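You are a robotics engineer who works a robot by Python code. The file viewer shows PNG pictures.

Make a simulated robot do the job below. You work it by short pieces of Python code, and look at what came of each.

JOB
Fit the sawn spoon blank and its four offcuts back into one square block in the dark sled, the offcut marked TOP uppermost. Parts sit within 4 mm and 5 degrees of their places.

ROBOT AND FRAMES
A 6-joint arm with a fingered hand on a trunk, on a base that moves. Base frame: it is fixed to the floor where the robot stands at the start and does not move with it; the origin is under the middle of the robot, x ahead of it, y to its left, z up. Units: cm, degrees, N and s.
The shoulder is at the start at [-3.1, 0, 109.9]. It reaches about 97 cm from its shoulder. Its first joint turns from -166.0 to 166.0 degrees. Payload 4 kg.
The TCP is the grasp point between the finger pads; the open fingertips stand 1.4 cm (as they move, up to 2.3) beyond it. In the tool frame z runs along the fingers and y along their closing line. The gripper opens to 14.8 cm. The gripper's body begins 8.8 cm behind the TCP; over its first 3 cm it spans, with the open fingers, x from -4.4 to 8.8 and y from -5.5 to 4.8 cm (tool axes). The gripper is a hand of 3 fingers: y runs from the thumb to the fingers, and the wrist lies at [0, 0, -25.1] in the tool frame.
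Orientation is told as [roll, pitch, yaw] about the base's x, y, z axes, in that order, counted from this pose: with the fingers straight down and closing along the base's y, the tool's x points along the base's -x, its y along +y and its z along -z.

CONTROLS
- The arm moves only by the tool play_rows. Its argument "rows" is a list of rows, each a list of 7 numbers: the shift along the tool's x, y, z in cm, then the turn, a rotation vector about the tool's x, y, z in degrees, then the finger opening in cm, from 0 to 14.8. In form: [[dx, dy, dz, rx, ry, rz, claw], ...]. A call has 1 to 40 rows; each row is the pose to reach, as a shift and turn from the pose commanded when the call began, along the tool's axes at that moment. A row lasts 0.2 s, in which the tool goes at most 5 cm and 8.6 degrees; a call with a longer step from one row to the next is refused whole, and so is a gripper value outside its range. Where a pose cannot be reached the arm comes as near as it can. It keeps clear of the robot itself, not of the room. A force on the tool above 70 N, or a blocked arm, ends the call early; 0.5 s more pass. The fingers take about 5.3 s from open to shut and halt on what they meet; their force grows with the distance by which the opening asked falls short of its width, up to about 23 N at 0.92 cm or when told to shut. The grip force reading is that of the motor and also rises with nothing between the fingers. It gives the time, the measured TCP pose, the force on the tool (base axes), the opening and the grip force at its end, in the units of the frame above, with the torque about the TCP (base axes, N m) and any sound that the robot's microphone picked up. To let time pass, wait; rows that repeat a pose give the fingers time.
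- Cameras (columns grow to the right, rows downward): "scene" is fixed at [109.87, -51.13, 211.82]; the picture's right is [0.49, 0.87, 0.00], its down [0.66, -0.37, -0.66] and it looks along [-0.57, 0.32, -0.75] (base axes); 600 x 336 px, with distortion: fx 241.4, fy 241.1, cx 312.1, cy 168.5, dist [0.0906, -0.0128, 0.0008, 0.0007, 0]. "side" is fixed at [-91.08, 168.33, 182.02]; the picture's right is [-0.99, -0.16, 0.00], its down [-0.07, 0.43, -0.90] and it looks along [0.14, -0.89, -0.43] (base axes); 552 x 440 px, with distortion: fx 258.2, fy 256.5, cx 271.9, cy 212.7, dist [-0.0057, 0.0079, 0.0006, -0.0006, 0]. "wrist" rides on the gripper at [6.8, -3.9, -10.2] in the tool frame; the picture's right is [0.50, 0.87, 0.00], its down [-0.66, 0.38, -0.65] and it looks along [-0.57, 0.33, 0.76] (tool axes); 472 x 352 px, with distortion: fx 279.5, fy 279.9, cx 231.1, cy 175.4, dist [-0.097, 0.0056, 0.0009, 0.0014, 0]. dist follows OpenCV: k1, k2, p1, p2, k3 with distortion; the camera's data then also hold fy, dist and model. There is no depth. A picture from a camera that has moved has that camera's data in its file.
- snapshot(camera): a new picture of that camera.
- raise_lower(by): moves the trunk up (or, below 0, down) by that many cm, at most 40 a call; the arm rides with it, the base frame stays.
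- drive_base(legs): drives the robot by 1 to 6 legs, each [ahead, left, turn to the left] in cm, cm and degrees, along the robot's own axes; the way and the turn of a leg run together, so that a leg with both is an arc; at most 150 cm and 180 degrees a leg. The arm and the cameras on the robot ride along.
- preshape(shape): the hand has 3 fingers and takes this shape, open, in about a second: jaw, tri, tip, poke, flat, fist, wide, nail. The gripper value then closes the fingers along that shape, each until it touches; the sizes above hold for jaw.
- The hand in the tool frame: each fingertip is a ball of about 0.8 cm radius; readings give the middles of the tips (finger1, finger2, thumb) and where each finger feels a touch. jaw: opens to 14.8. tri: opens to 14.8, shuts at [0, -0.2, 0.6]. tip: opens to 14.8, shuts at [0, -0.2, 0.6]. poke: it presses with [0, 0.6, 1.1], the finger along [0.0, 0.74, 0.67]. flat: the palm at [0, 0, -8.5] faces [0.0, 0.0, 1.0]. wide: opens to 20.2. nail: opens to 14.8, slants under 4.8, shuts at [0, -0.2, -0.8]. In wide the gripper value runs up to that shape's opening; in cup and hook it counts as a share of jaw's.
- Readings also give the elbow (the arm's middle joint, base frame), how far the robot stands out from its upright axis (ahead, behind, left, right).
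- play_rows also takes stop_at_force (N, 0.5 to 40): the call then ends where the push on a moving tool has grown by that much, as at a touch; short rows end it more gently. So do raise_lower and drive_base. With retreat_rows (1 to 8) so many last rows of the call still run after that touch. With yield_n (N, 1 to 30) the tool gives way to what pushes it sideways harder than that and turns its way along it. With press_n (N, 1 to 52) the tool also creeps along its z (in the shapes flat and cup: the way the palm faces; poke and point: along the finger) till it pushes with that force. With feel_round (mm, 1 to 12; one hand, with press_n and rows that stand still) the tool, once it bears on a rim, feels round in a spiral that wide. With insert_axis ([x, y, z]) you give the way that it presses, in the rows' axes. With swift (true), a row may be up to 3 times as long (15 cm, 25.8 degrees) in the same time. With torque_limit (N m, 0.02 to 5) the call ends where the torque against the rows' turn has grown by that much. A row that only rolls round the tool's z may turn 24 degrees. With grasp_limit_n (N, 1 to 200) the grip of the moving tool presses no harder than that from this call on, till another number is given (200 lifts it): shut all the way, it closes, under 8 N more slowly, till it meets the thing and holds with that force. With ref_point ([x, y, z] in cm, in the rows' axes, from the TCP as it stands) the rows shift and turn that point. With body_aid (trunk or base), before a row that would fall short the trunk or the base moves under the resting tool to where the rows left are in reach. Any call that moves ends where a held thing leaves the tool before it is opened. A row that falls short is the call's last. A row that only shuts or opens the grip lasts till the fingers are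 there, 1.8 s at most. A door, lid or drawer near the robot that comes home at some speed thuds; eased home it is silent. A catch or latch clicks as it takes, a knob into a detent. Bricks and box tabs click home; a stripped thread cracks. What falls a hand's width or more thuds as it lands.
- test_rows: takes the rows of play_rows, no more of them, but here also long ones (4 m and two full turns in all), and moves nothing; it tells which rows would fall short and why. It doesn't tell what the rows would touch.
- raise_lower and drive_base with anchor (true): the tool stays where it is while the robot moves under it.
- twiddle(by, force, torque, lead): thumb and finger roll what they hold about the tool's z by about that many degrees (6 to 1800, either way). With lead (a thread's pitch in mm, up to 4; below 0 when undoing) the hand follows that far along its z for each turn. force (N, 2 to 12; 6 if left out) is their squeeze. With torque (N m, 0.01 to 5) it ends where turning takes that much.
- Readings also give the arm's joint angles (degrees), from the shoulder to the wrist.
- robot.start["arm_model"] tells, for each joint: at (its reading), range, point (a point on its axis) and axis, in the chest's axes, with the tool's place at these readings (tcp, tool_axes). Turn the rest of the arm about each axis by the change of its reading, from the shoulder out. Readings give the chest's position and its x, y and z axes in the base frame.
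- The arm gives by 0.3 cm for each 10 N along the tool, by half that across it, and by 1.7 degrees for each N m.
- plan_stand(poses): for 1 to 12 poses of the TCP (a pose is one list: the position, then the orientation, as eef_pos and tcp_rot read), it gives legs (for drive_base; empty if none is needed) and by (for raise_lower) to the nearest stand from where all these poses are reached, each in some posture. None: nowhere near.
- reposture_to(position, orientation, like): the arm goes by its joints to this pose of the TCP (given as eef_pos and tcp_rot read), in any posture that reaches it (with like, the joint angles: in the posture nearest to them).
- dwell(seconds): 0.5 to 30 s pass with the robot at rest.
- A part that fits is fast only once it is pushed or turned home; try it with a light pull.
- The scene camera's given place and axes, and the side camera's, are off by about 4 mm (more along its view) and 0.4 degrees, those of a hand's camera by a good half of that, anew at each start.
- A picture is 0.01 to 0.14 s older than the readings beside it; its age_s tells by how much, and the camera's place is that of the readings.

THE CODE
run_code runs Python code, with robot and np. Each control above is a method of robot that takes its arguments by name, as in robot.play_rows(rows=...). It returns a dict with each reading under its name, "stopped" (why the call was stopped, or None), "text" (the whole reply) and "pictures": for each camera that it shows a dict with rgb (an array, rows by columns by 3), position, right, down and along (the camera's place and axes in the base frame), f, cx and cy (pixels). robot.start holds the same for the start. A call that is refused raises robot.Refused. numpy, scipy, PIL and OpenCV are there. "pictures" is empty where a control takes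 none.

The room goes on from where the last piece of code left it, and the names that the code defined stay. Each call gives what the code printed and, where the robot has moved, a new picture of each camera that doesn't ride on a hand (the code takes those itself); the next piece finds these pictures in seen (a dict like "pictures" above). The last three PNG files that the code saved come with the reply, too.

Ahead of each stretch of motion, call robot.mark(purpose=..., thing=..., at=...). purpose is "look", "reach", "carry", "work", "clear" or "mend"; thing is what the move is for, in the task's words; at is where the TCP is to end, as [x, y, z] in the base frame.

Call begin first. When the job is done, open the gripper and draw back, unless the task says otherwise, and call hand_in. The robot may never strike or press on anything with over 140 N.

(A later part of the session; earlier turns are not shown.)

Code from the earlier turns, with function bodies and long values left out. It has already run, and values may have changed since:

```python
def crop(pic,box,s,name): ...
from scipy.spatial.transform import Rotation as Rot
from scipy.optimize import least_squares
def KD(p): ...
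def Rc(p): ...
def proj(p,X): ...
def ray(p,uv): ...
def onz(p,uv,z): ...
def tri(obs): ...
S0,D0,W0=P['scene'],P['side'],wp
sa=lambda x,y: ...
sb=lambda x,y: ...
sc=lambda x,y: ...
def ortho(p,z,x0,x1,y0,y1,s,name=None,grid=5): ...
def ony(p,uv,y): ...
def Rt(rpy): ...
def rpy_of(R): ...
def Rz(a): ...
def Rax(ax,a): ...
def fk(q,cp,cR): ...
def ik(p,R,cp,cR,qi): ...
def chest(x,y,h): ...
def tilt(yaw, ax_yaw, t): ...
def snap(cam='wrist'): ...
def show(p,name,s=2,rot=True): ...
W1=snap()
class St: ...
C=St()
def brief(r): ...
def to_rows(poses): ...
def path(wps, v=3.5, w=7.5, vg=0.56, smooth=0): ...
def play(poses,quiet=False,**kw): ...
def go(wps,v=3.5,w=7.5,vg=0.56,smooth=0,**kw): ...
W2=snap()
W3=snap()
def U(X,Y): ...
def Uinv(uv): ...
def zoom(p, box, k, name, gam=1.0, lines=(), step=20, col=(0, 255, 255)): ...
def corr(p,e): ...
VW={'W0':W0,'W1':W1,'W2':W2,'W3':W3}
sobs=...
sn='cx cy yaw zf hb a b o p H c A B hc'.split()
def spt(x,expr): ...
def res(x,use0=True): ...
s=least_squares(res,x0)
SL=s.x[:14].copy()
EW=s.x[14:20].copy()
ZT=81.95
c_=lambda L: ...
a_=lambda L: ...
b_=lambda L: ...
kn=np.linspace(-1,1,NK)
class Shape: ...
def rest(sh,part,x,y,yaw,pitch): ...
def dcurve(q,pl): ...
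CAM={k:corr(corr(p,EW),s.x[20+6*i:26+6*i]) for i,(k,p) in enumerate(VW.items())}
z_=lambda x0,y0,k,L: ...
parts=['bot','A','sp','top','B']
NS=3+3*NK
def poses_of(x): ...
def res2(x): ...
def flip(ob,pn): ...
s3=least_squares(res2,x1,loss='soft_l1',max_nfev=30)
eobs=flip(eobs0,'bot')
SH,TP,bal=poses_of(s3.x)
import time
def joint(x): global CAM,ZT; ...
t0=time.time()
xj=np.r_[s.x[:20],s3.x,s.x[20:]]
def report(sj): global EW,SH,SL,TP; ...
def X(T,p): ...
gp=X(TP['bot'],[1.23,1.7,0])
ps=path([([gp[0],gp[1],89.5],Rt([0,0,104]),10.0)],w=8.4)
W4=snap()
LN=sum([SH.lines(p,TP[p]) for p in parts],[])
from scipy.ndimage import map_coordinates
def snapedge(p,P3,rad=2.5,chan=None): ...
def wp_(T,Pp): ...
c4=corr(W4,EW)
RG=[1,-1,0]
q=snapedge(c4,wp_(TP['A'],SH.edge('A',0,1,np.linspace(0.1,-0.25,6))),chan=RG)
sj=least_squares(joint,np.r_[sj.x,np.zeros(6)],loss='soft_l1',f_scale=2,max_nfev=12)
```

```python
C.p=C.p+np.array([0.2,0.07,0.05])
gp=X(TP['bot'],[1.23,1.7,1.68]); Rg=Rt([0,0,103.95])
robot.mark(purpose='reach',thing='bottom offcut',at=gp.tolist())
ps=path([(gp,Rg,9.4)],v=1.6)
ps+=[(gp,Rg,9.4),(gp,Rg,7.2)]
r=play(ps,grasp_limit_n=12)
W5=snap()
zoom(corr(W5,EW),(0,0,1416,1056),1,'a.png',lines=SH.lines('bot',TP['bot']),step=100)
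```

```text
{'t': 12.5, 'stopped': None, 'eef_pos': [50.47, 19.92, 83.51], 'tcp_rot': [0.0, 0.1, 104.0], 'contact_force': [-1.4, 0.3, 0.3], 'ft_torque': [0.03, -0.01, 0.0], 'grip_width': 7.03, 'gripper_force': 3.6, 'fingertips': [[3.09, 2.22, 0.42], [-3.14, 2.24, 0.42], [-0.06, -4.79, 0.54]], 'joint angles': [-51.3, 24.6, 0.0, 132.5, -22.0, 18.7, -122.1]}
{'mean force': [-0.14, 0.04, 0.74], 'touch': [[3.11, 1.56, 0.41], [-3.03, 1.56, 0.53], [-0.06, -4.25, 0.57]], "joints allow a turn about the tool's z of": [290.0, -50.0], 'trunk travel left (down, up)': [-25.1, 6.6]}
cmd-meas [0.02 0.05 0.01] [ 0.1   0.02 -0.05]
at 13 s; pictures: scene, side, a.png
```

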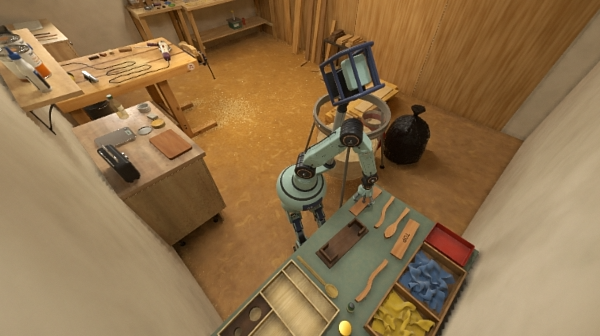

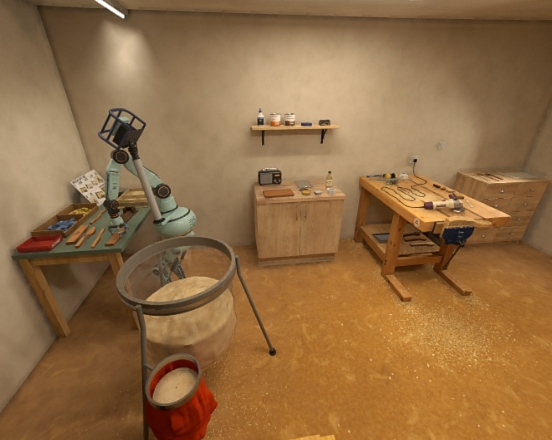

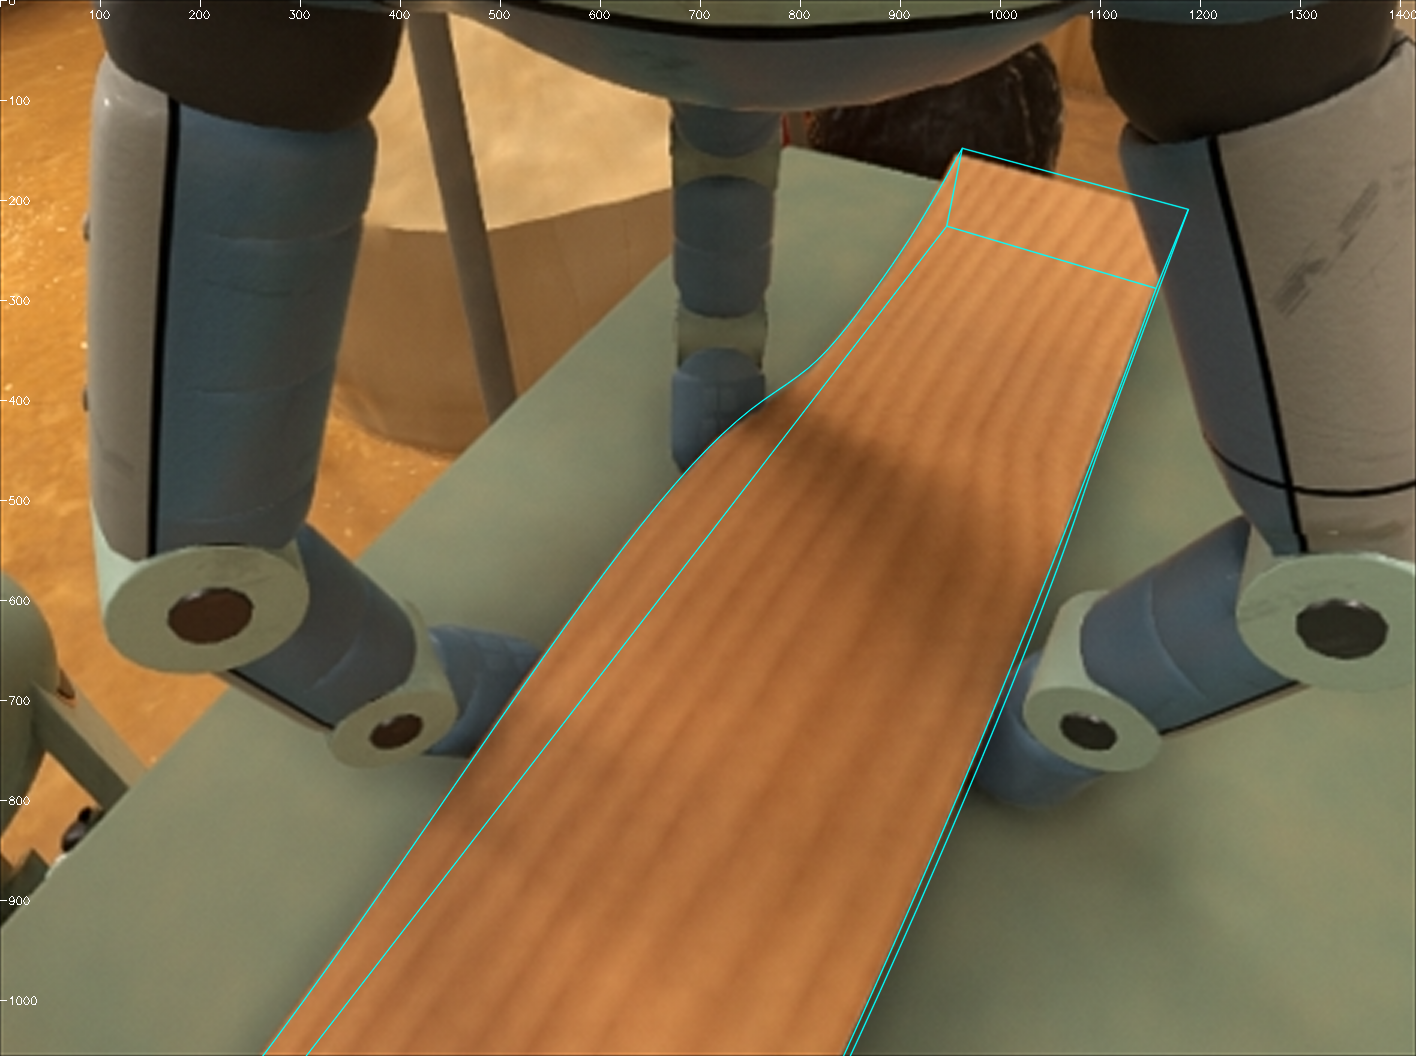

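```python
robot.mark(purpose='carry',thing='bottom offcut',at=[67.5,-4.2,84.8])
ps=[(gp,Rg,6.0)]+[(gp+[0,0,h],Rg,6.0) for h in (0.5,1.5,3,5,7)]
r=play(ps,grasp_limit_n=9)
W6=snap()
def Tcur(r=None):
    r=r or C.last; return (np.array(r['eef_pos']),Rt(r['tcp_rot']))
def inv(T): return (-T[1].T@T[0],T[1].T)
def mul(A,B): return (A[0]+A[1]@B[0],A[1]@B[1])
G=mul(inv((np.array([50.47,19.92,83.51]),Rt([0,0.1,104]))),TP['bot'])
zoom(corr(W6,EW),(0,0,1416,1056),1,'a.png',lines=SH.lines('bot',mul(Tcur(),G)),step=100)
```

```text
{'t': 14.2, 'stopped': None, 'eef_pos': [50.56, 19.94, 90.43], 'tcp_rot': [0.0, 0.2, 104.0], 'contact_force': [-0.5, 0.3, -1.0], 'ft_torque': [0.01, 0.03, 0.0], 'grip_width': 7.17, 'gripper_force': 9.3, 'fingertips': [[3.3, 2.11, 0.66], [-3.32, 2.04, 0.5], [-0.06, -4.79, 0.54]], 'joint angles': [-52.6, 14.0, 0.0, 131.7, -14.4, 29.7, -129.2]}
{'touch': [[3.31, 1.56, 0.63], [-3.3, 1.43, 0.64], [-0.11, -4.31, 0.66]], "joints allow a turn about the tool's z of": [300.0, -40.0], 'trunk travel left (down, up)': [-25.1, 6.6]}
cmd-meas [-0.07  0.03  0.09] [ 0.19  0.05 -0.05]
at 14 s; pictures: scene, side, a.png
```

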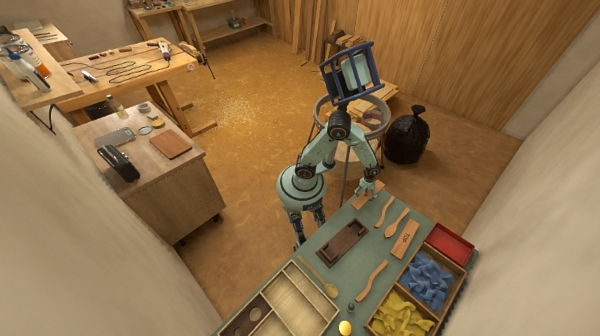

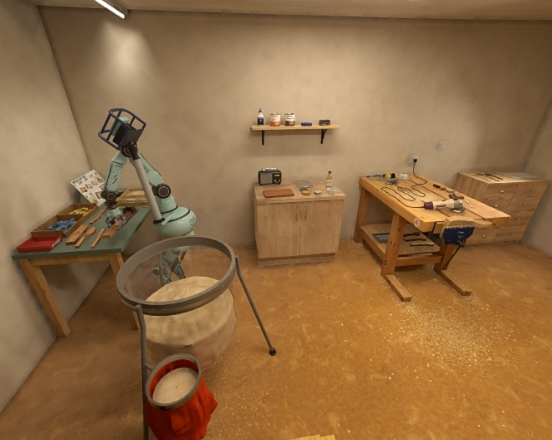

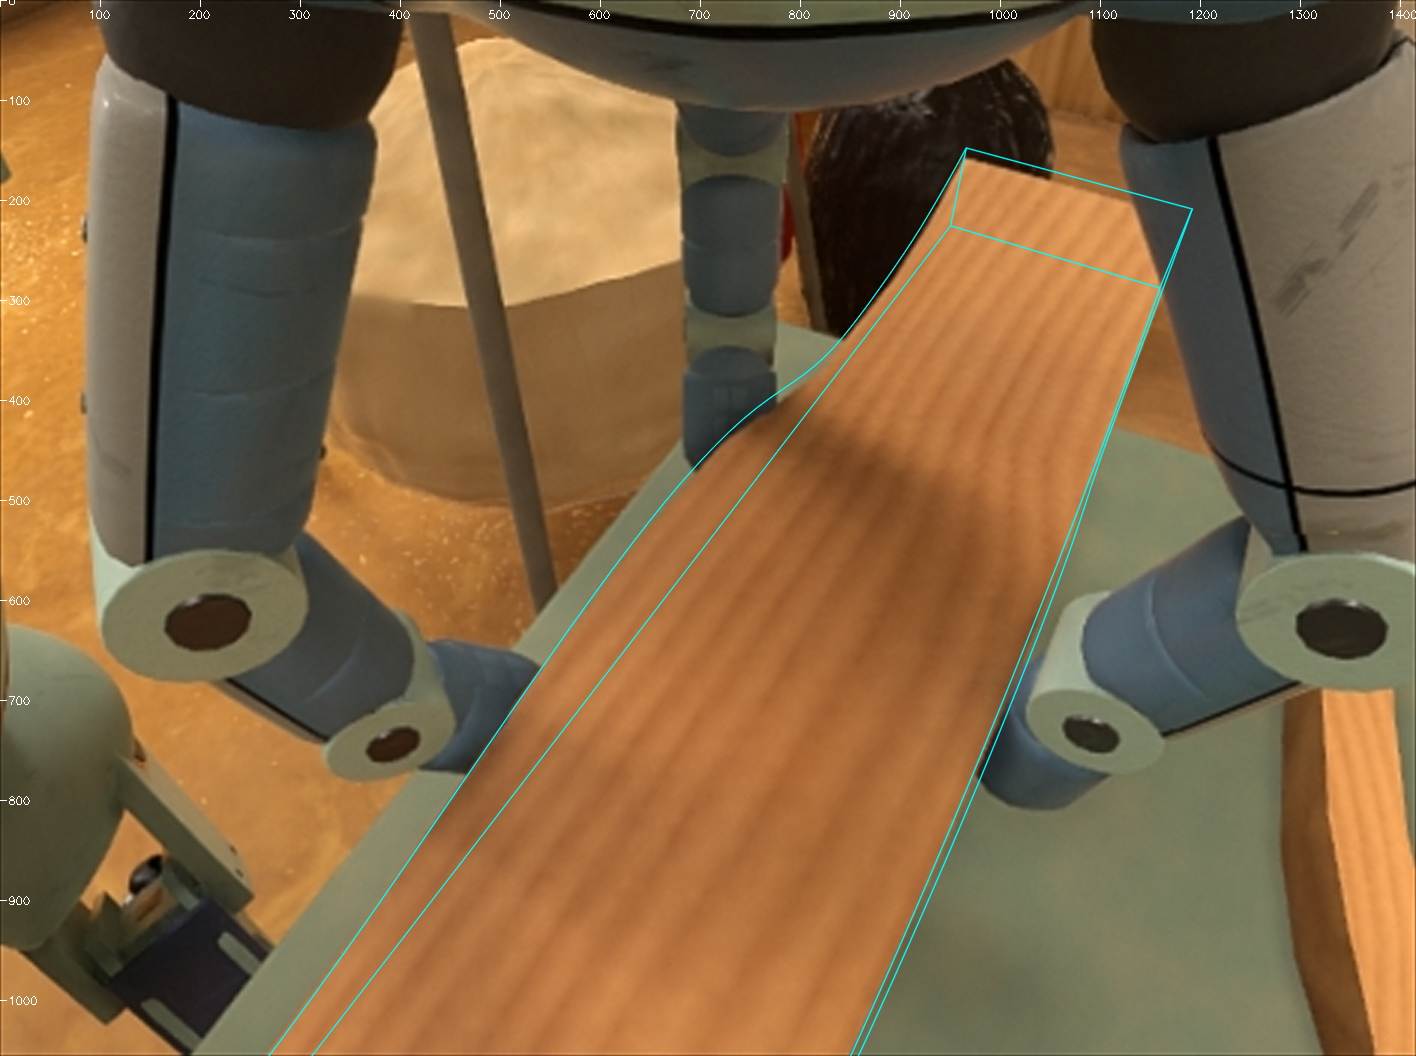

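```python
def dT(T,x,c=(0,0,0)):
    R=Rot.from_rotvec(np.radians(x[3:6])).as_matrix(); c=np.array(c,float)
    return mul(T,(np.array(x[:3])+c-R@c,R))
def fitpart(cam,pn,T0,edges,corners=(),prior=(.3,.3,.3,2,2,2),extra=None,c=(0,1.5,2),iters=2,rad=3.5,pts=()):
    T=T0
    for it in range(iters):
        ob=[]
        for e in edges:
            iu,iz,t0,t1,n=e[:5]; ch=e[5] if len(e)>5 else RG
            ob.append((iu,iz,snapedge(cam,wp_(T,SH.edge(pn,iu,iz,np.linspace(t0,t1,n))),rad if it==0 else 2,ch),np.linspace(max(-1,min(t0,t1)-.12),min(1,max(t0,t1)+.12),40)))
        for iu,iz,t0,t1,pl in pts: ob.append((iu,iz,np.array([U(*a) for a in pl]),np.linspace(t0,t1,50)))
        def f(x):
            Tt=dT(T0,x,c); out=list(x/np.array(prior))
            for iu,iz,q,t in ob:
                if len(q): out+=list(dcurve(q,proj(cam,wp_(Tt,SH.edge(pn,iu,iz,t))))/0.6)
            for iu,iz,t,XY in corners: out+=list((proj(cam,wp_(Tt,SH.edge(pn,iu,iz,t)))[0]-U(*XY))/0.5)
            if extra: out+=list(extra(Tt))
            return np.array(out)
        so=least_squares(f,np.zeros(6),loss='soft_l1',f_scale=1.5); T=dT(T0,so.x,c)
    print('fit',so.x,'sd',np.sqrt(np.diag(np.linalg.inv(so.jac.T@so.jac))),'rms',np.sqrt(np.mean(so.fun**2)).round(2))
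    return T
c6=corr(W6,EW)
Tb=fitpart(c6,'bot',mul(Tcur(),G),[(1,1,-.95,.65,24),(0,1,-.6,.65,16)],[(1,1,-1,(965,157))],prior=(.2,.1,.2,1,1,1),c=(0,1.7,1))
G=mul(inv(Tcur()),Tb)
TS=(np.array([SL[0],SL[1],SL[3]-0.05]),Rz(SL[2]))
def up(T,h): return (T[0]+np.array([0,0,h]),T[1])
Th=mul(up(TS,5.4),inv(G)); print(Th[0],rpy_of(Th[1]))
mid=((C.p+Th[0])/2+[0,0,3],Rt([0,0,13]),6.0)
ps=path([mid,(Th[0],Th[1],6.0)],w=8,smooth=3)
print(robot.test_rows(rows=to_rows(ps))['text'])
r=play(ps)
W7=snap()
def sledlines(T=None):
    T=T or TS; d=dict(zip(sn,SL)); a,b,o,p,H,c=[d[k] for k in 'a b o p H c'.split()]; L=[]
    for sg in (1,-1):
        for z in (0.05,H-d['hc']+.05): L.append(np.array([(a,c*sg,z),(a,b*sg,z),(-a,b*sg,z),(-a,c*sg,z)]))
        L.append(np.array([(o,c*sg,H+.05),(o,p*sg,H+.05),(-o,p*sg,H+.05),(-o,c*sg,H+.05)]))
    L=L[3:]
    L.append(np.array([(d['A'],v,.05) for v in np.linspace(8,-d['B'],12)]+[(-d['A'],v,.05) for v in np.linspace(-d['B'],8,12)]))
    return [wp_(T,l) for l in L]
zoom(corr(W7,EW),(0,0,1416,1056),1,'a.png',lines=SH.lines('bot',mul(Tcur(),G))+sledlines(),step=100,gam=0.7)
```

```text
fit [ 0.05  0.11 -0.2   0.15  0.12 -0.38] sd [0.01 0.08 0.03 0.2  0.58 0.08] rms 0.51
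[67.44 -4.3  90.37] [  0.12  -0.05 -77.47]
would fall short: row 23 (row 23: joint 6 at its end (1 is at the shoulder); short by 0.9 cm and 189.0 degrees; another posture of the arm reaches the last pose; with body_aid the robot looks for a place from which the rows are in reach)
fingertips at the last pose, as now bent (base frame): [[68.8, -0.7, 89.7], [70.1, -7.2, 89.7], [62.7, -5.4, 89.7]]
{'t': 19.4, 'stopped': None, 'eef_pos': [67.45, -4.57, 90.28], 'tcp_rot': [0.0, -0.3, -77.5], 'contact_force': [0.4, -0.1, -1.5], 'ft_torque': [0.02, 0.01, 0.01], 'grip_width': 7.18, 'gripper_force': 9.5, 'fingertips': [[3.3, 2.11, 0.66], [-3.32, 2.04, 0.5], [-0.06, -4.79, 0.54]], 'joint angles': [-5.7, 14.6, 0.0, 125.0, -2.2, 31.6, -5.2]}
{'touch': [[3.27, 1.49, 0.66], [-3.35, 1.5, 0.65], [0.01, -4.3, 0.61]], "joints allow a turn about the tool's z of": [180.0, -160.0], 'trunk travel left (down, up)': [-25.1, 6.6]}
cmd-meas [-0.01  0.27  0.09] [ 0.27 -0.06  0.03]
at 19 s; pictures: scene, side, a.png
```

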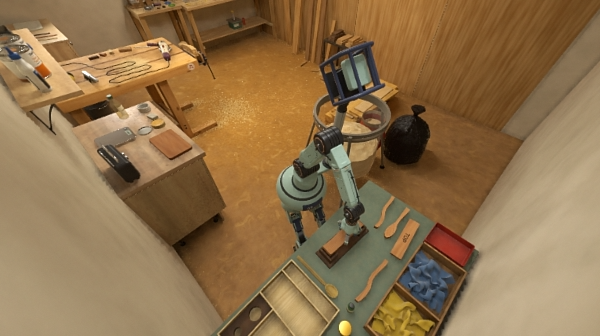

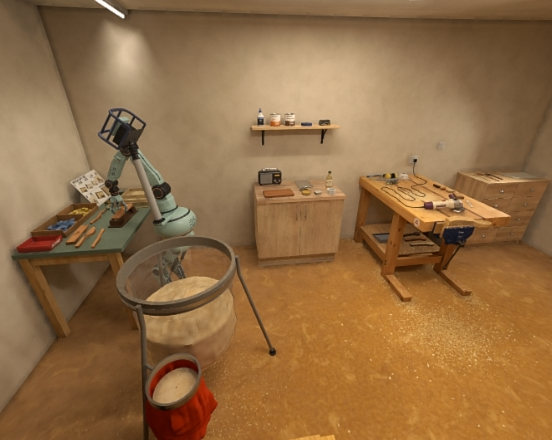

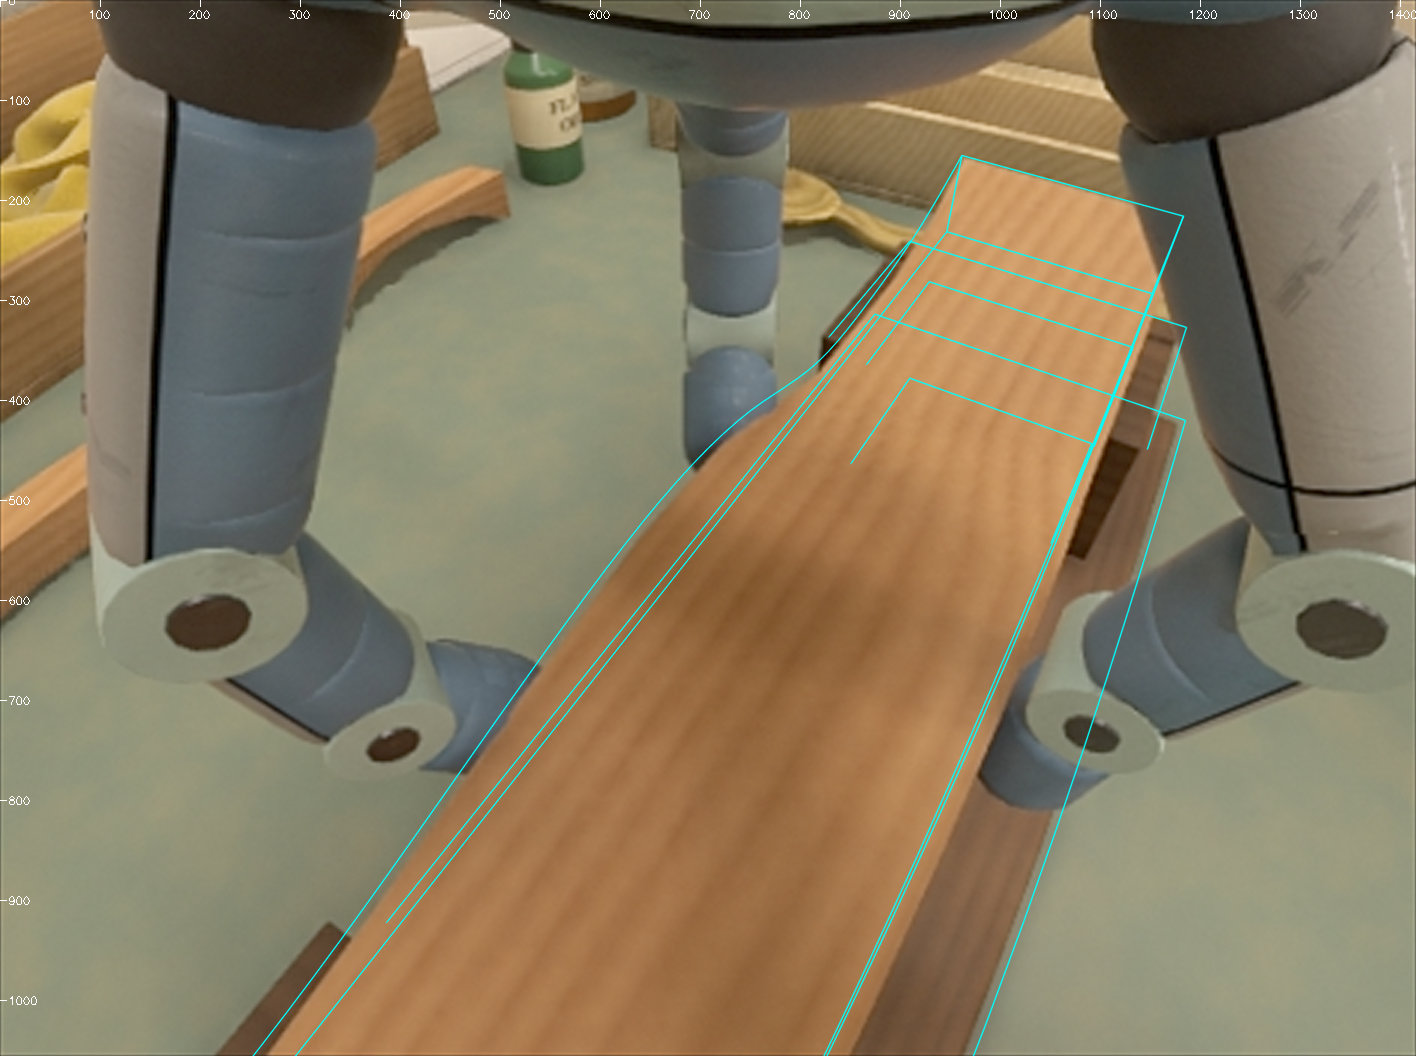

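```python
def Tcam(p): return (np.array(p['position'],float),Rc(p).T)
TC=mul(inv((np.array(robot.start['eef_pos']),Rt([0,0,0.06]))),Tcam(W0))
def Ttool(p): return mul(Tcam(p),inv(TC))
W7b=snap()
for k,p in [('W1',W1),('W2',W2),('W3',W3),('W4',W4),('W5',W5),('W6',W6),('W7',W7),('W7b',W7b)]:
    T=Ttool(p); print(k,T[0],rpy_of(T[1]),p['age_s'])
print(C.p,rpy_of(C.R))
G=mul(inv(Ttool(W6)),Tb)
zoom(corr(W7b,EW),(0,0,1416,1056),1,'a.png',lines=SH.lines('bot',mul(Ttool(W7b),G))+sledlines(),step=100,gam=0.7)
zoom(corr(W7b,EW),(1020,300,1220,580),4,'b.png',gam=0.6)
zoom(corr(W7b,EW),(780,130,1000,400),4,'c.png',gam=0.6)
```

```text
W1 [ 59.11 -38.   112.96] [-0.04  0.   -0.14] 0.02
W2 [ 55.03 -12.05 106.06] [ -0.21   0.25 -15.9 ] 0.038
W3 [51.69 19.04 99.02] [ -0.18   0.16 -19.99] 0.036
W4 [50.8  20.19 89.63] [ -0.18  -0.05 104.13] 0.034
W5 [50.42 20.06 83.45] [ -0.02   0.12 103.99] 0.049
W6 [50.45 19.98 90.35] [  0.01   0.14 104.01] 0.048
W7 [67.3  -4.37 90.3 ] [  0.03  -0.26 -77.39] 0.027
W7b [67.3  -4.37 90.3 ] [  0.03  -0.26 -77.39] 0.027
[67.44 -4.3  90.37] [  0.12  -0.05 -77.47]
at 19 s; pictures: a.png, b.png, c.png
```

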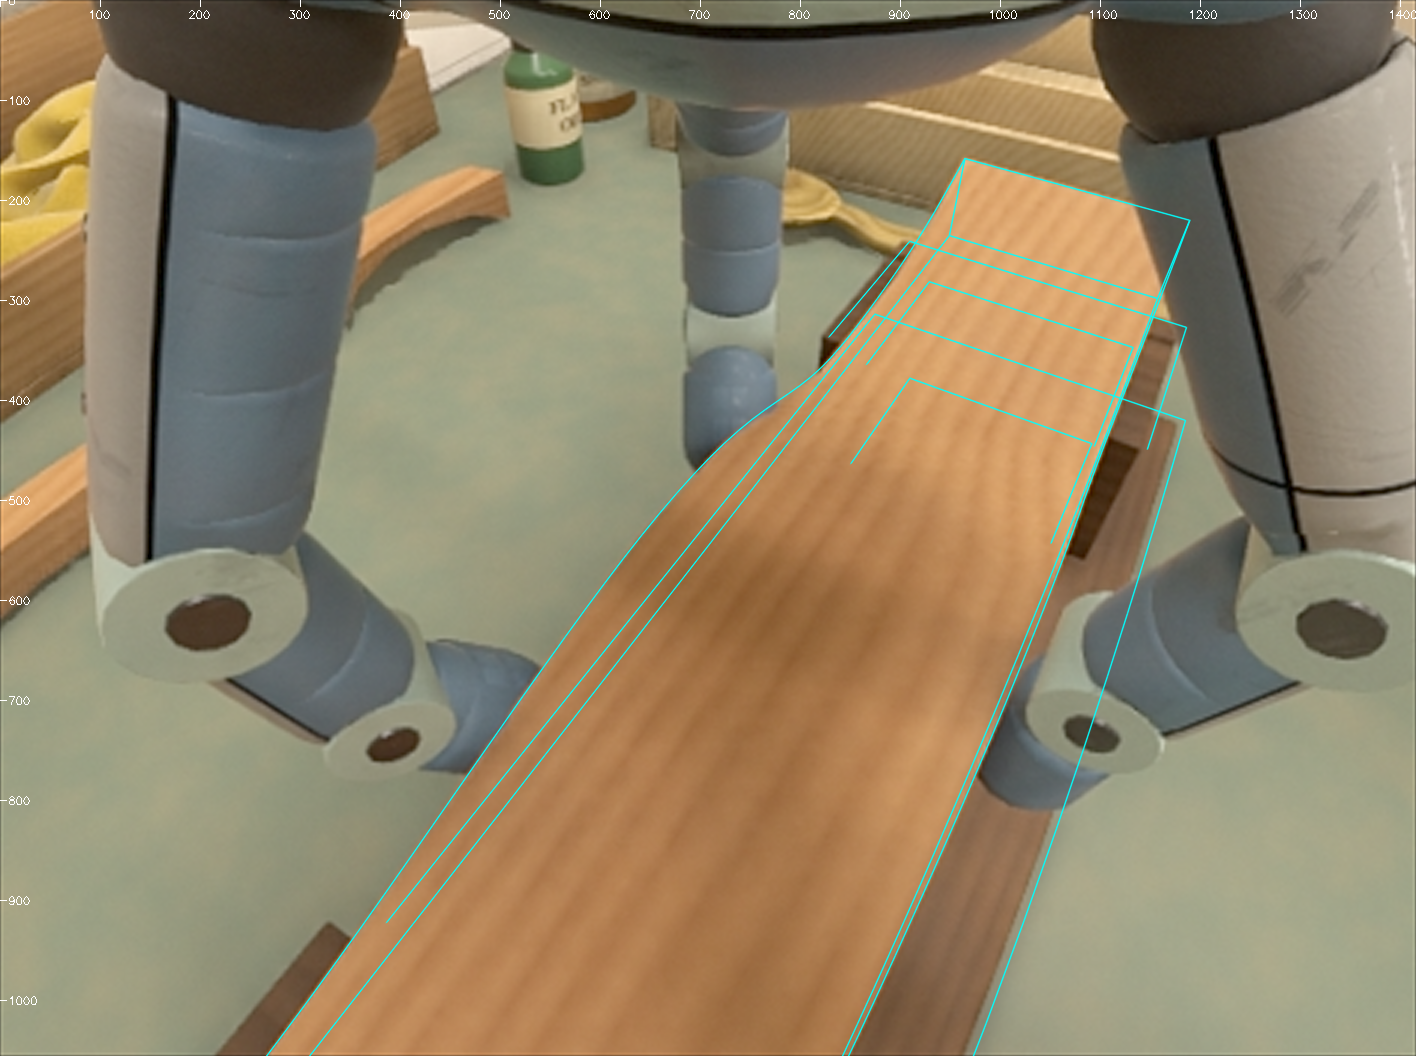

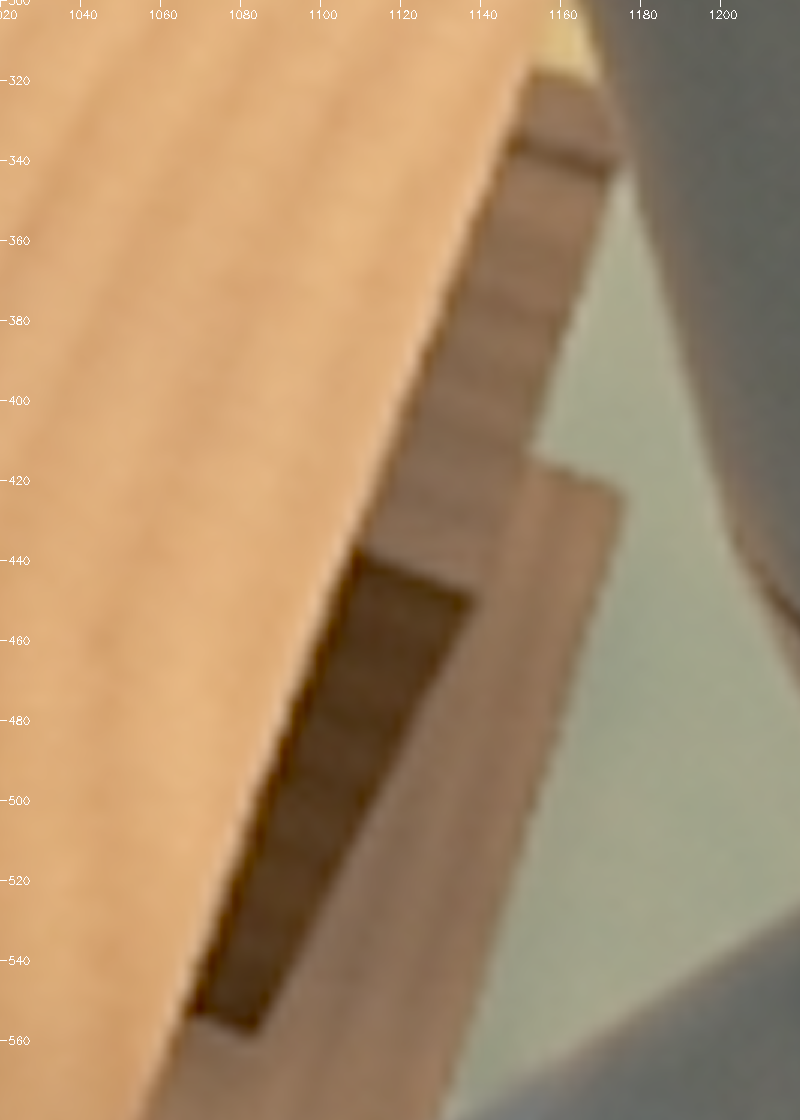

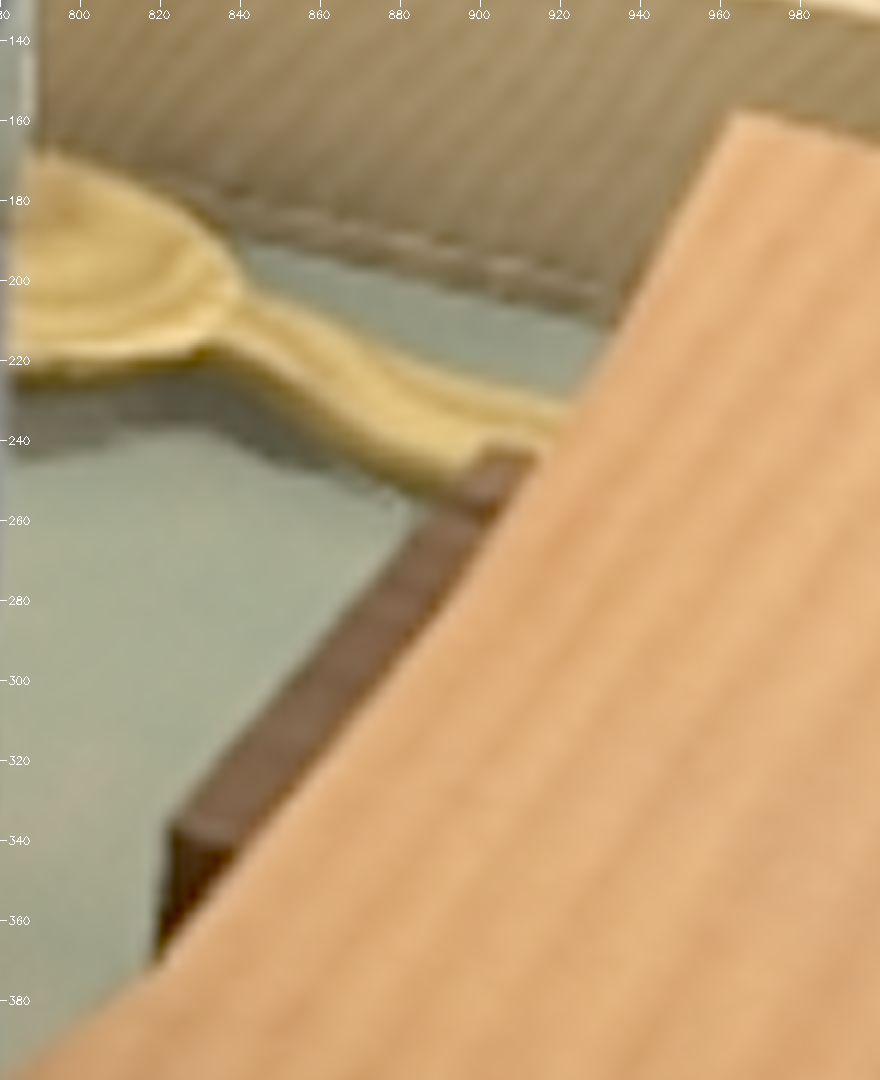

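```python
VW['W7']=W7
sobs+=[('W7','-o,-c,H',1139.25,449.75),('W7','-o,-c,0',1084,559),('W7','-A,-B,0',1177.5,422.5),('W7','o,-p,H',901,240),('W7','o,-c,H',822,336),('W7','o,c,H',330,921)]
def joint(x):
    global ZT,CAM
    xs=x[:14]; e=x[14:20]; xp=x[20:20+NS+20]; ev=x[20+NS+20:].reshape(-1,6)
    ZT=xs[3]-xs[4]
    CAM={k:corr(corr(p,e),ev[i]) for i,(k,p) in enumerate(VW.items())}
    out=[]
    for k in sorted(set(o[0] for o in sobs)):
        ob=[o for o in sobs if o[0]==k]
        out+=list(((proj(CAM[k],np.array([spt(xs,o[1]) for o in ob]))-np.array([U(o[2],o[3]) for o in ob]))/0.35).ravel())
    out+=list(e[:3]/0.2)+list(e[3:]/0.25)
    for i,k in enumerate(VW): out+=list(ev[i,:3]/0.1)+list(ev[i,3:]/0.1)
    return np.r_[out,res2(xp)]
sj=least_squares(joint,np.r_[sj.x,np.zeros(6)],loss='soft_l1',f_scale=2,max_nfev=12); report(sj)
TS=(np.array([SL[0],SL[1],SL[3]-0.05]),Rz(SL[2]))
c7=CAM['W7']
def Ttrue(c): return mul(Tcam(c),inv(mul(inv(Ttool(W7)),Tcam(corr(W7,EW)))))
Tt=Ttrue(c7); print(Tt[0],rpy_of(Tt[1]))
Tb=fitpart(c7,'bot',mul(Tt,G),[(1,1,-.95,.65,24),(0,1,-.6,.65,16,[1,1,0])],[(1,1,-1,(964,157))],prior=(.2,.15,.15,1,1,1),c=(0,1.7,1))
def rel(T): 
    Q=mul(inv(TS),T); return Q[0],np.degrees(Rot.from_matrix(Q[1]).as_rotvec())
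print('in sled frame',rel(Tb)); G=mul(inv(Tt),Tb); print(G)
zoom(c7,(0,0,1416,1056),1,'a.png',lines=SH.lines('bot',Tb)+sledlines(),step=100,gam=0.7)
```

```text
cost 149.93061510389714 540 ZT 81.77851738712205
{'cx': 66.69, 'cy': -6.16, 'yaw': 12.19, 'zf': 83.11, 'hb': 1.33, 'a': 3.04, 'b': 13.2, 'o': 4.18, 'p': 14.29, 'H': 4.11, 'c': 8.54, 'A': 5.48, 'B': 15.94, 'hc': 0.46}
EW [ 0.24 -0.02 -0.02  0.09 -0.16  0.  ]
[[ 0.02  0.02 -0.01  0.02 -0.08 -0.07]
 [ 0.01 -0.01 -0.03 -0.   -0.06  0.04]
 [ 0.01  0.05  0.1   0.01  0.04 -0.  ]
 [ 0.03  0.   -0.08  0.03  0.05 -0.04]
 [ 0.01 -0.08  0.02 -0.02 -0.08  0.07]
 [-0.03  0.01  0.01 -0.01  0.1   0.  ]]
[25.99  5.8   5.33]
[-13.   -10.11  -7.22  -4.33  -1.44   1.44   4.33   7.22  10.11  13.  ]
[[2.25 1.4  1.01 1.07 1.93 2.25 1.95 1.41 1.   0.95]
 [1.84 1.97 1.93 1.9  1.87 1.86 1.86 1.89 1.9  1.9 ]
 [0.7  1.96 2.27 1.78 0.85 0.76 0.84 1.06 1.18 1.15]]
[[ 51.3   21.93 194.02   0.  ]
 [ 65.36  28.03  28.35   0.  ]
 [ 72.42  27.81  17.21   0.03]
 [ 81.84  24.96  22.82   0.08]
 [ 92.33  -4.16  18.75  -0.34]]
[67.27 -4.41 90.31] [ -0.04  -0.29 -77.45]
fit [-0.02  0.04 -0.03 -0.13 -0.08  0.01] sd [0.01 0.08 0.03 0.21 0.57 0.07] rms 0.45
in sled frame (array([-0.4 ,  0.04,  5.44]), array([-0.31,  0.09, -0.08]))
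(array([-1.53, -1.34,  1.82]), array([[-0.01,  1.  ,  0.  ],
       [ 1.  ,  0.01,  0.  ],
       [ 0.  ,  0.  , -1.  ]]))
at 19 s; pictures: a.png
```

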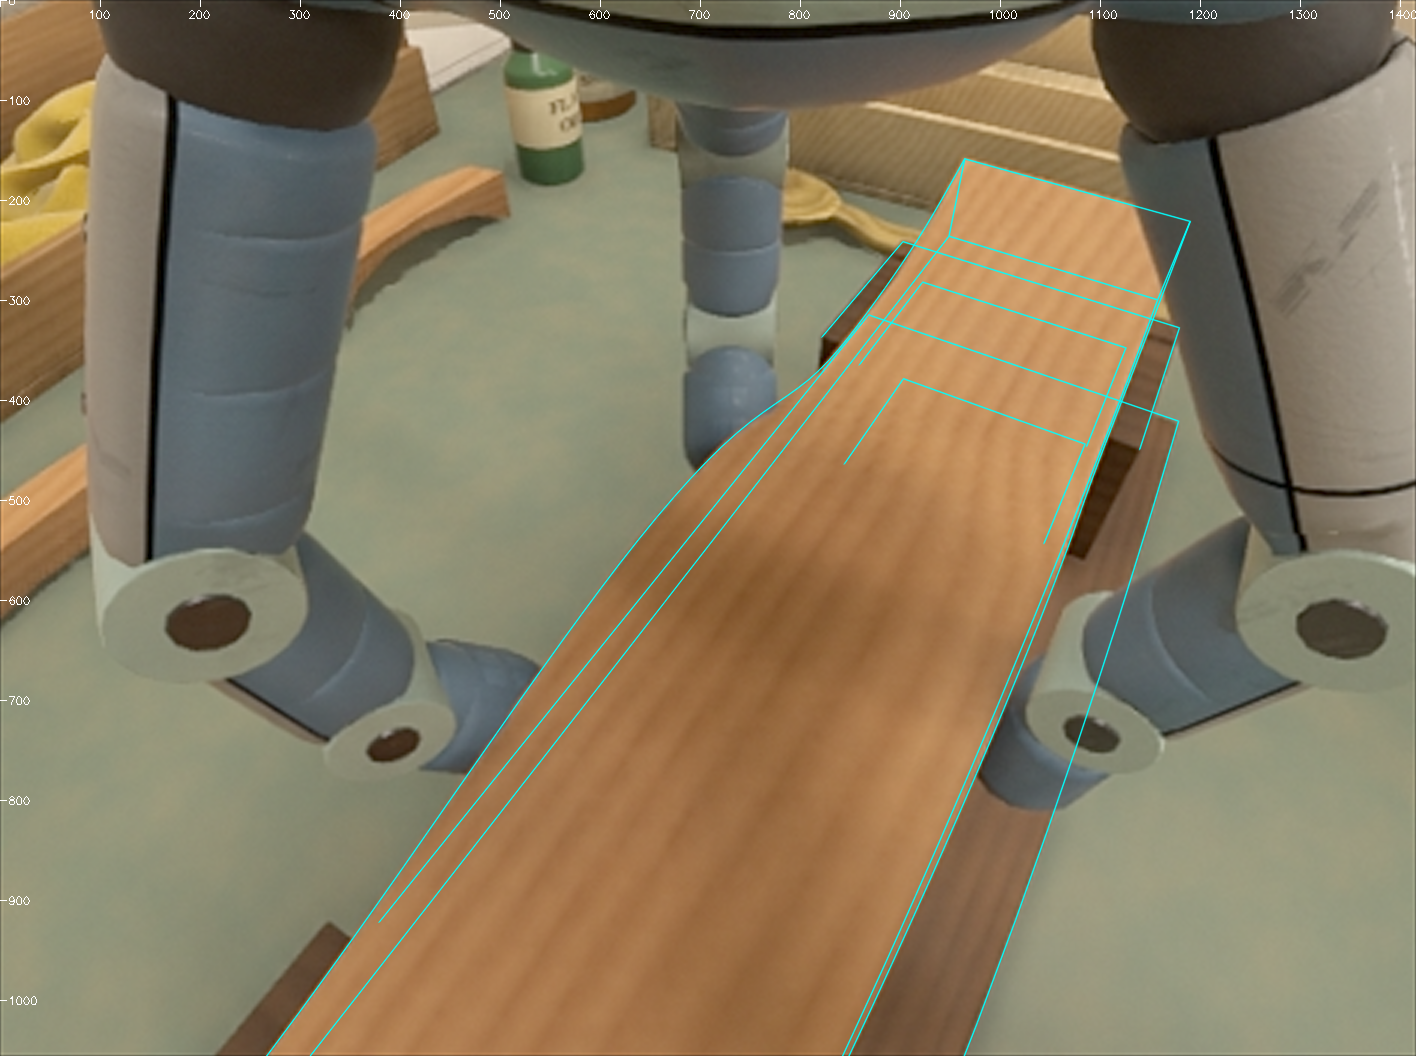

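```python
def cmd_for(Tnow,Tgoal,base=None): return mul(mul(Tgoal,inv(Tnow)),base or (C.p,C.R))
a1=cmd_for(Tb,up(TS,4.5)); a2=cmd_for(Tb,up(TS,-0.1))
robot.mark(purpose='carry',thing='bottom offcut',at=a2[0].tolist())
r=go([(*a1,6.0),(*a2,6.0)],v=0.5,stop_at_force=5)
W8=snap(); c8=corr(W8,EW)
zoom(c8,(0,0,1416,1056),1,'a.png',lines=SH.lines('bot',mul(Ttool(W8),G))+sledlines(),step=100,gam=0.7)
print(rel(mul(Ttool(W8),G)),rel(mul(Tcur(),G)))
```

```text
{'t': 22.6, 'stopped': "stopped in row 12: the force on the tool changed by as much as was asked; the commanded pose now lies on the row's line, as far along as the tool got", 'eef_pos': [67.86, -4.34, 84.98], 'tcp_rot': [0.3, 0.2, -77.4], 'contact_force': [-0.1, 0.1, -1.5], 'ft_torque': [0.01, -0.01, 0.03], 'grip_width': 7.14, 'gripper_force': 8.6, 'fingertips': [[3.4, 2.06, 0.57], [-3.32, 2.04, 0.5], [-0.06, -4.79, 0.54]], 'joint angles': [-5.4, 22.2, 0.0, 125.0, -1.5, 23.8, -5.9]}
{'touch': [[3.31, 1.5, 0.58], [-3.26, 1.48, 0.62], [0.07, -4.27, 0.64]], "joints allow a turn about the tool's z of": [180.0, -160.0], 'trunk travel left (down, up)': [-25.1, 6.6], 'stopped in row 12': "the force on the tool changed by as much as was asked; the commanded pose now lies on the row's line, as far along as the tool got"}
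cmd-meas [0. 0. 0.] [0. 0. 0.]
(array([0.13, 0.13, 0.15]), array([ 0.16, -0.22, -0.15])) (array([0.21, 0.  , 0.09]), array([ 0.18, -0.25, -0.04]))
at 23 s; pictures: scene, side, a.png
```

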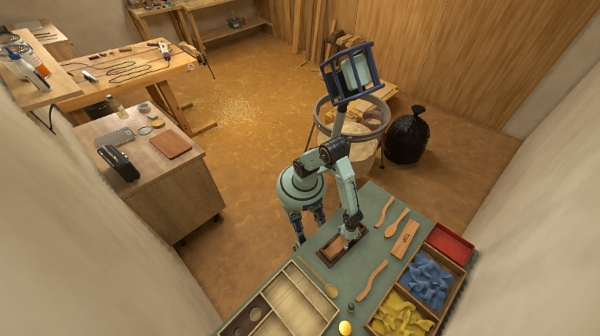

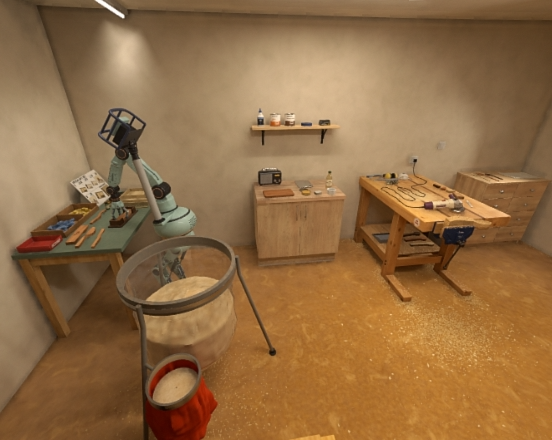

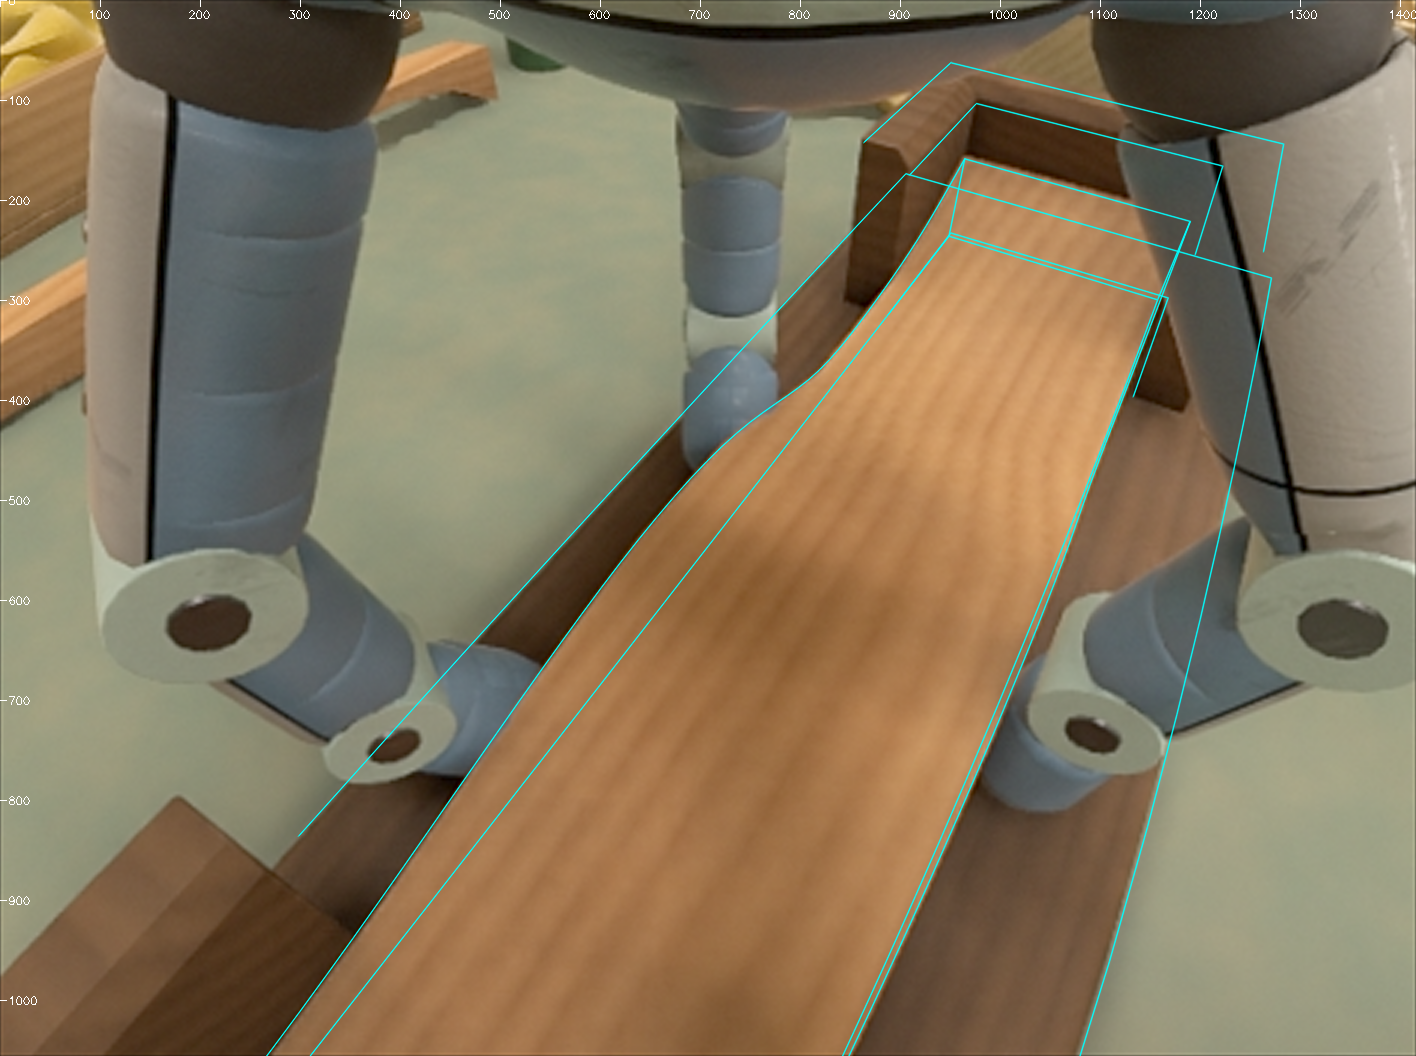

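```python
def loc(p,pts=(),edges=(),pr=(.12,.12,.12,.12,.12,.12)):
    c0=corr(p,EW); c=c0; d=dict(zip(sn,SL))
    for it in range(2):
        ob=[]
        for e in edges:
            A_,B_=spt(SL,e[0]),spt(SL,e[1]); P3=A_+np.linspace(0,1,e[2])[:,None]*(B_-A_)
            q=snapedge(c,P3,4 if it==0 else 2,e[3] if len(e)>3 else None)
            if len(q): ob.append((q,A_+np.linspace(-.3,1.3,12)[:,None]*(B_-A_)))
        def f(x):
            cc=corr(c0,x); out=list(x/np.array(pr))
            for ex,X_,Y_ in pts: out+=list((proj(cc,spt(SL,ex))-U(X_,Y_))/0.6)
            for q,P3 in ob: out+=list(dcurve(q,proj(cc,P3))/0.8)
            return np.array(out)
        so=least_squares(f,np.zeros(6),loss='soft_l1',f_scale=1.5); c=corr(c0,so.x)
    print('loc',so.x,'rms',np.sqrt(np.mean(so.fun**2)).round(2))
    return c
c8=loc(W8,[('o,c,H',178,795),('o,-c,H',861,141),('o,-c,0',845,298),('-o,-c,0',1185,412),('-a,-c,0',1135,398)],[('A,-3,0','A,3,0',6),('-A,3,0','-A,6,0',5)])
Tt=Ttrue(c8); print(Tt[0],rpy_of(Tt[1]),a2[0],rpy_of(a2[1]))
Tb=fitpart(c8,'bot',mul(Tt,G),[(1,1,-.95,.5,24),(0,1,-.6,.5,16,[1,1,0])],[(1,1,-1,(964,157))],prior=(.1,.05,.05,.3,.3,.3),c=(0,1.7,1))
print(rel(Tb))
zoom(c8,(0,0,1416,1056),1,'a.png',lines=SH.lines('bot',Tb)+sledlines()+[np.array([spt(SL,e) for e in ('o,c,H','a+.3,c,H','a,c,H-hc','a,c,0')])],step=100,gam=0.7)
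tq=np.linspace(-1,1,401); wd=SH.W/2-SH.w(tq)-0.05; m=wd*SH.th(tq)
print('side COM: v',(m*tq*13).sum()/m.sum(),'from outer',(m*wd/2).sum()/m.sum(),'z',(m*(SH.zb(tq)+SH.th(tq)/2)).sum()/m.sum(),'hump',tq[100:][SH.zb(tq[100:]).argmax()]*13)
m=SH.w(tq)*SH.th(tq); print('spoon COM v',(m*tq*13).sum()/m.sum())
for v in np.arange(-4,7): print(v,SH.zb(v/13).round(2),SH.th(v/13).round(2),SH.w(v/13).round(2))
```

```text
loc [-0.1   0.01  0.04 -0.02 -0.21  0.04] rms 0.97
[67.74 -4.3  85.01] [  0.38   0.27 -77.34] [67.84 -4.27 84.85] [  0.21   0.26 -77.39]
fit [-0.01 -0.    0.   -0.05 -0.03  0.09] sd [0.01 0.04 0.02 0.15 0.27 0.07] rms 0.35
(array([0.09, 0.07, 0.12]), array([ 0.2 , -0.36,  0.12]))
side COM: v 1.3707549597325588 from outer 0.8538694614399442 z 2.550693485257394 hump 1.2349999999999997
spoon COM v -1.722382852307592
-4 1.15 1.9 1.67
-3 1.44 1.89 1.32
-2 1.76 1.88 0.99
-1 2.03 1.87 0.78
0 2.19 1.86 0.73
1 2.25 1.86 0.75
2 2.23 1.86 0.78
3 2.14 1.86 0.8
4 2.0 1.86 0.83
5 1.83 1.87 0.89
6 1.64 1.88 0.97
at 23 s; pictures: a.png
```

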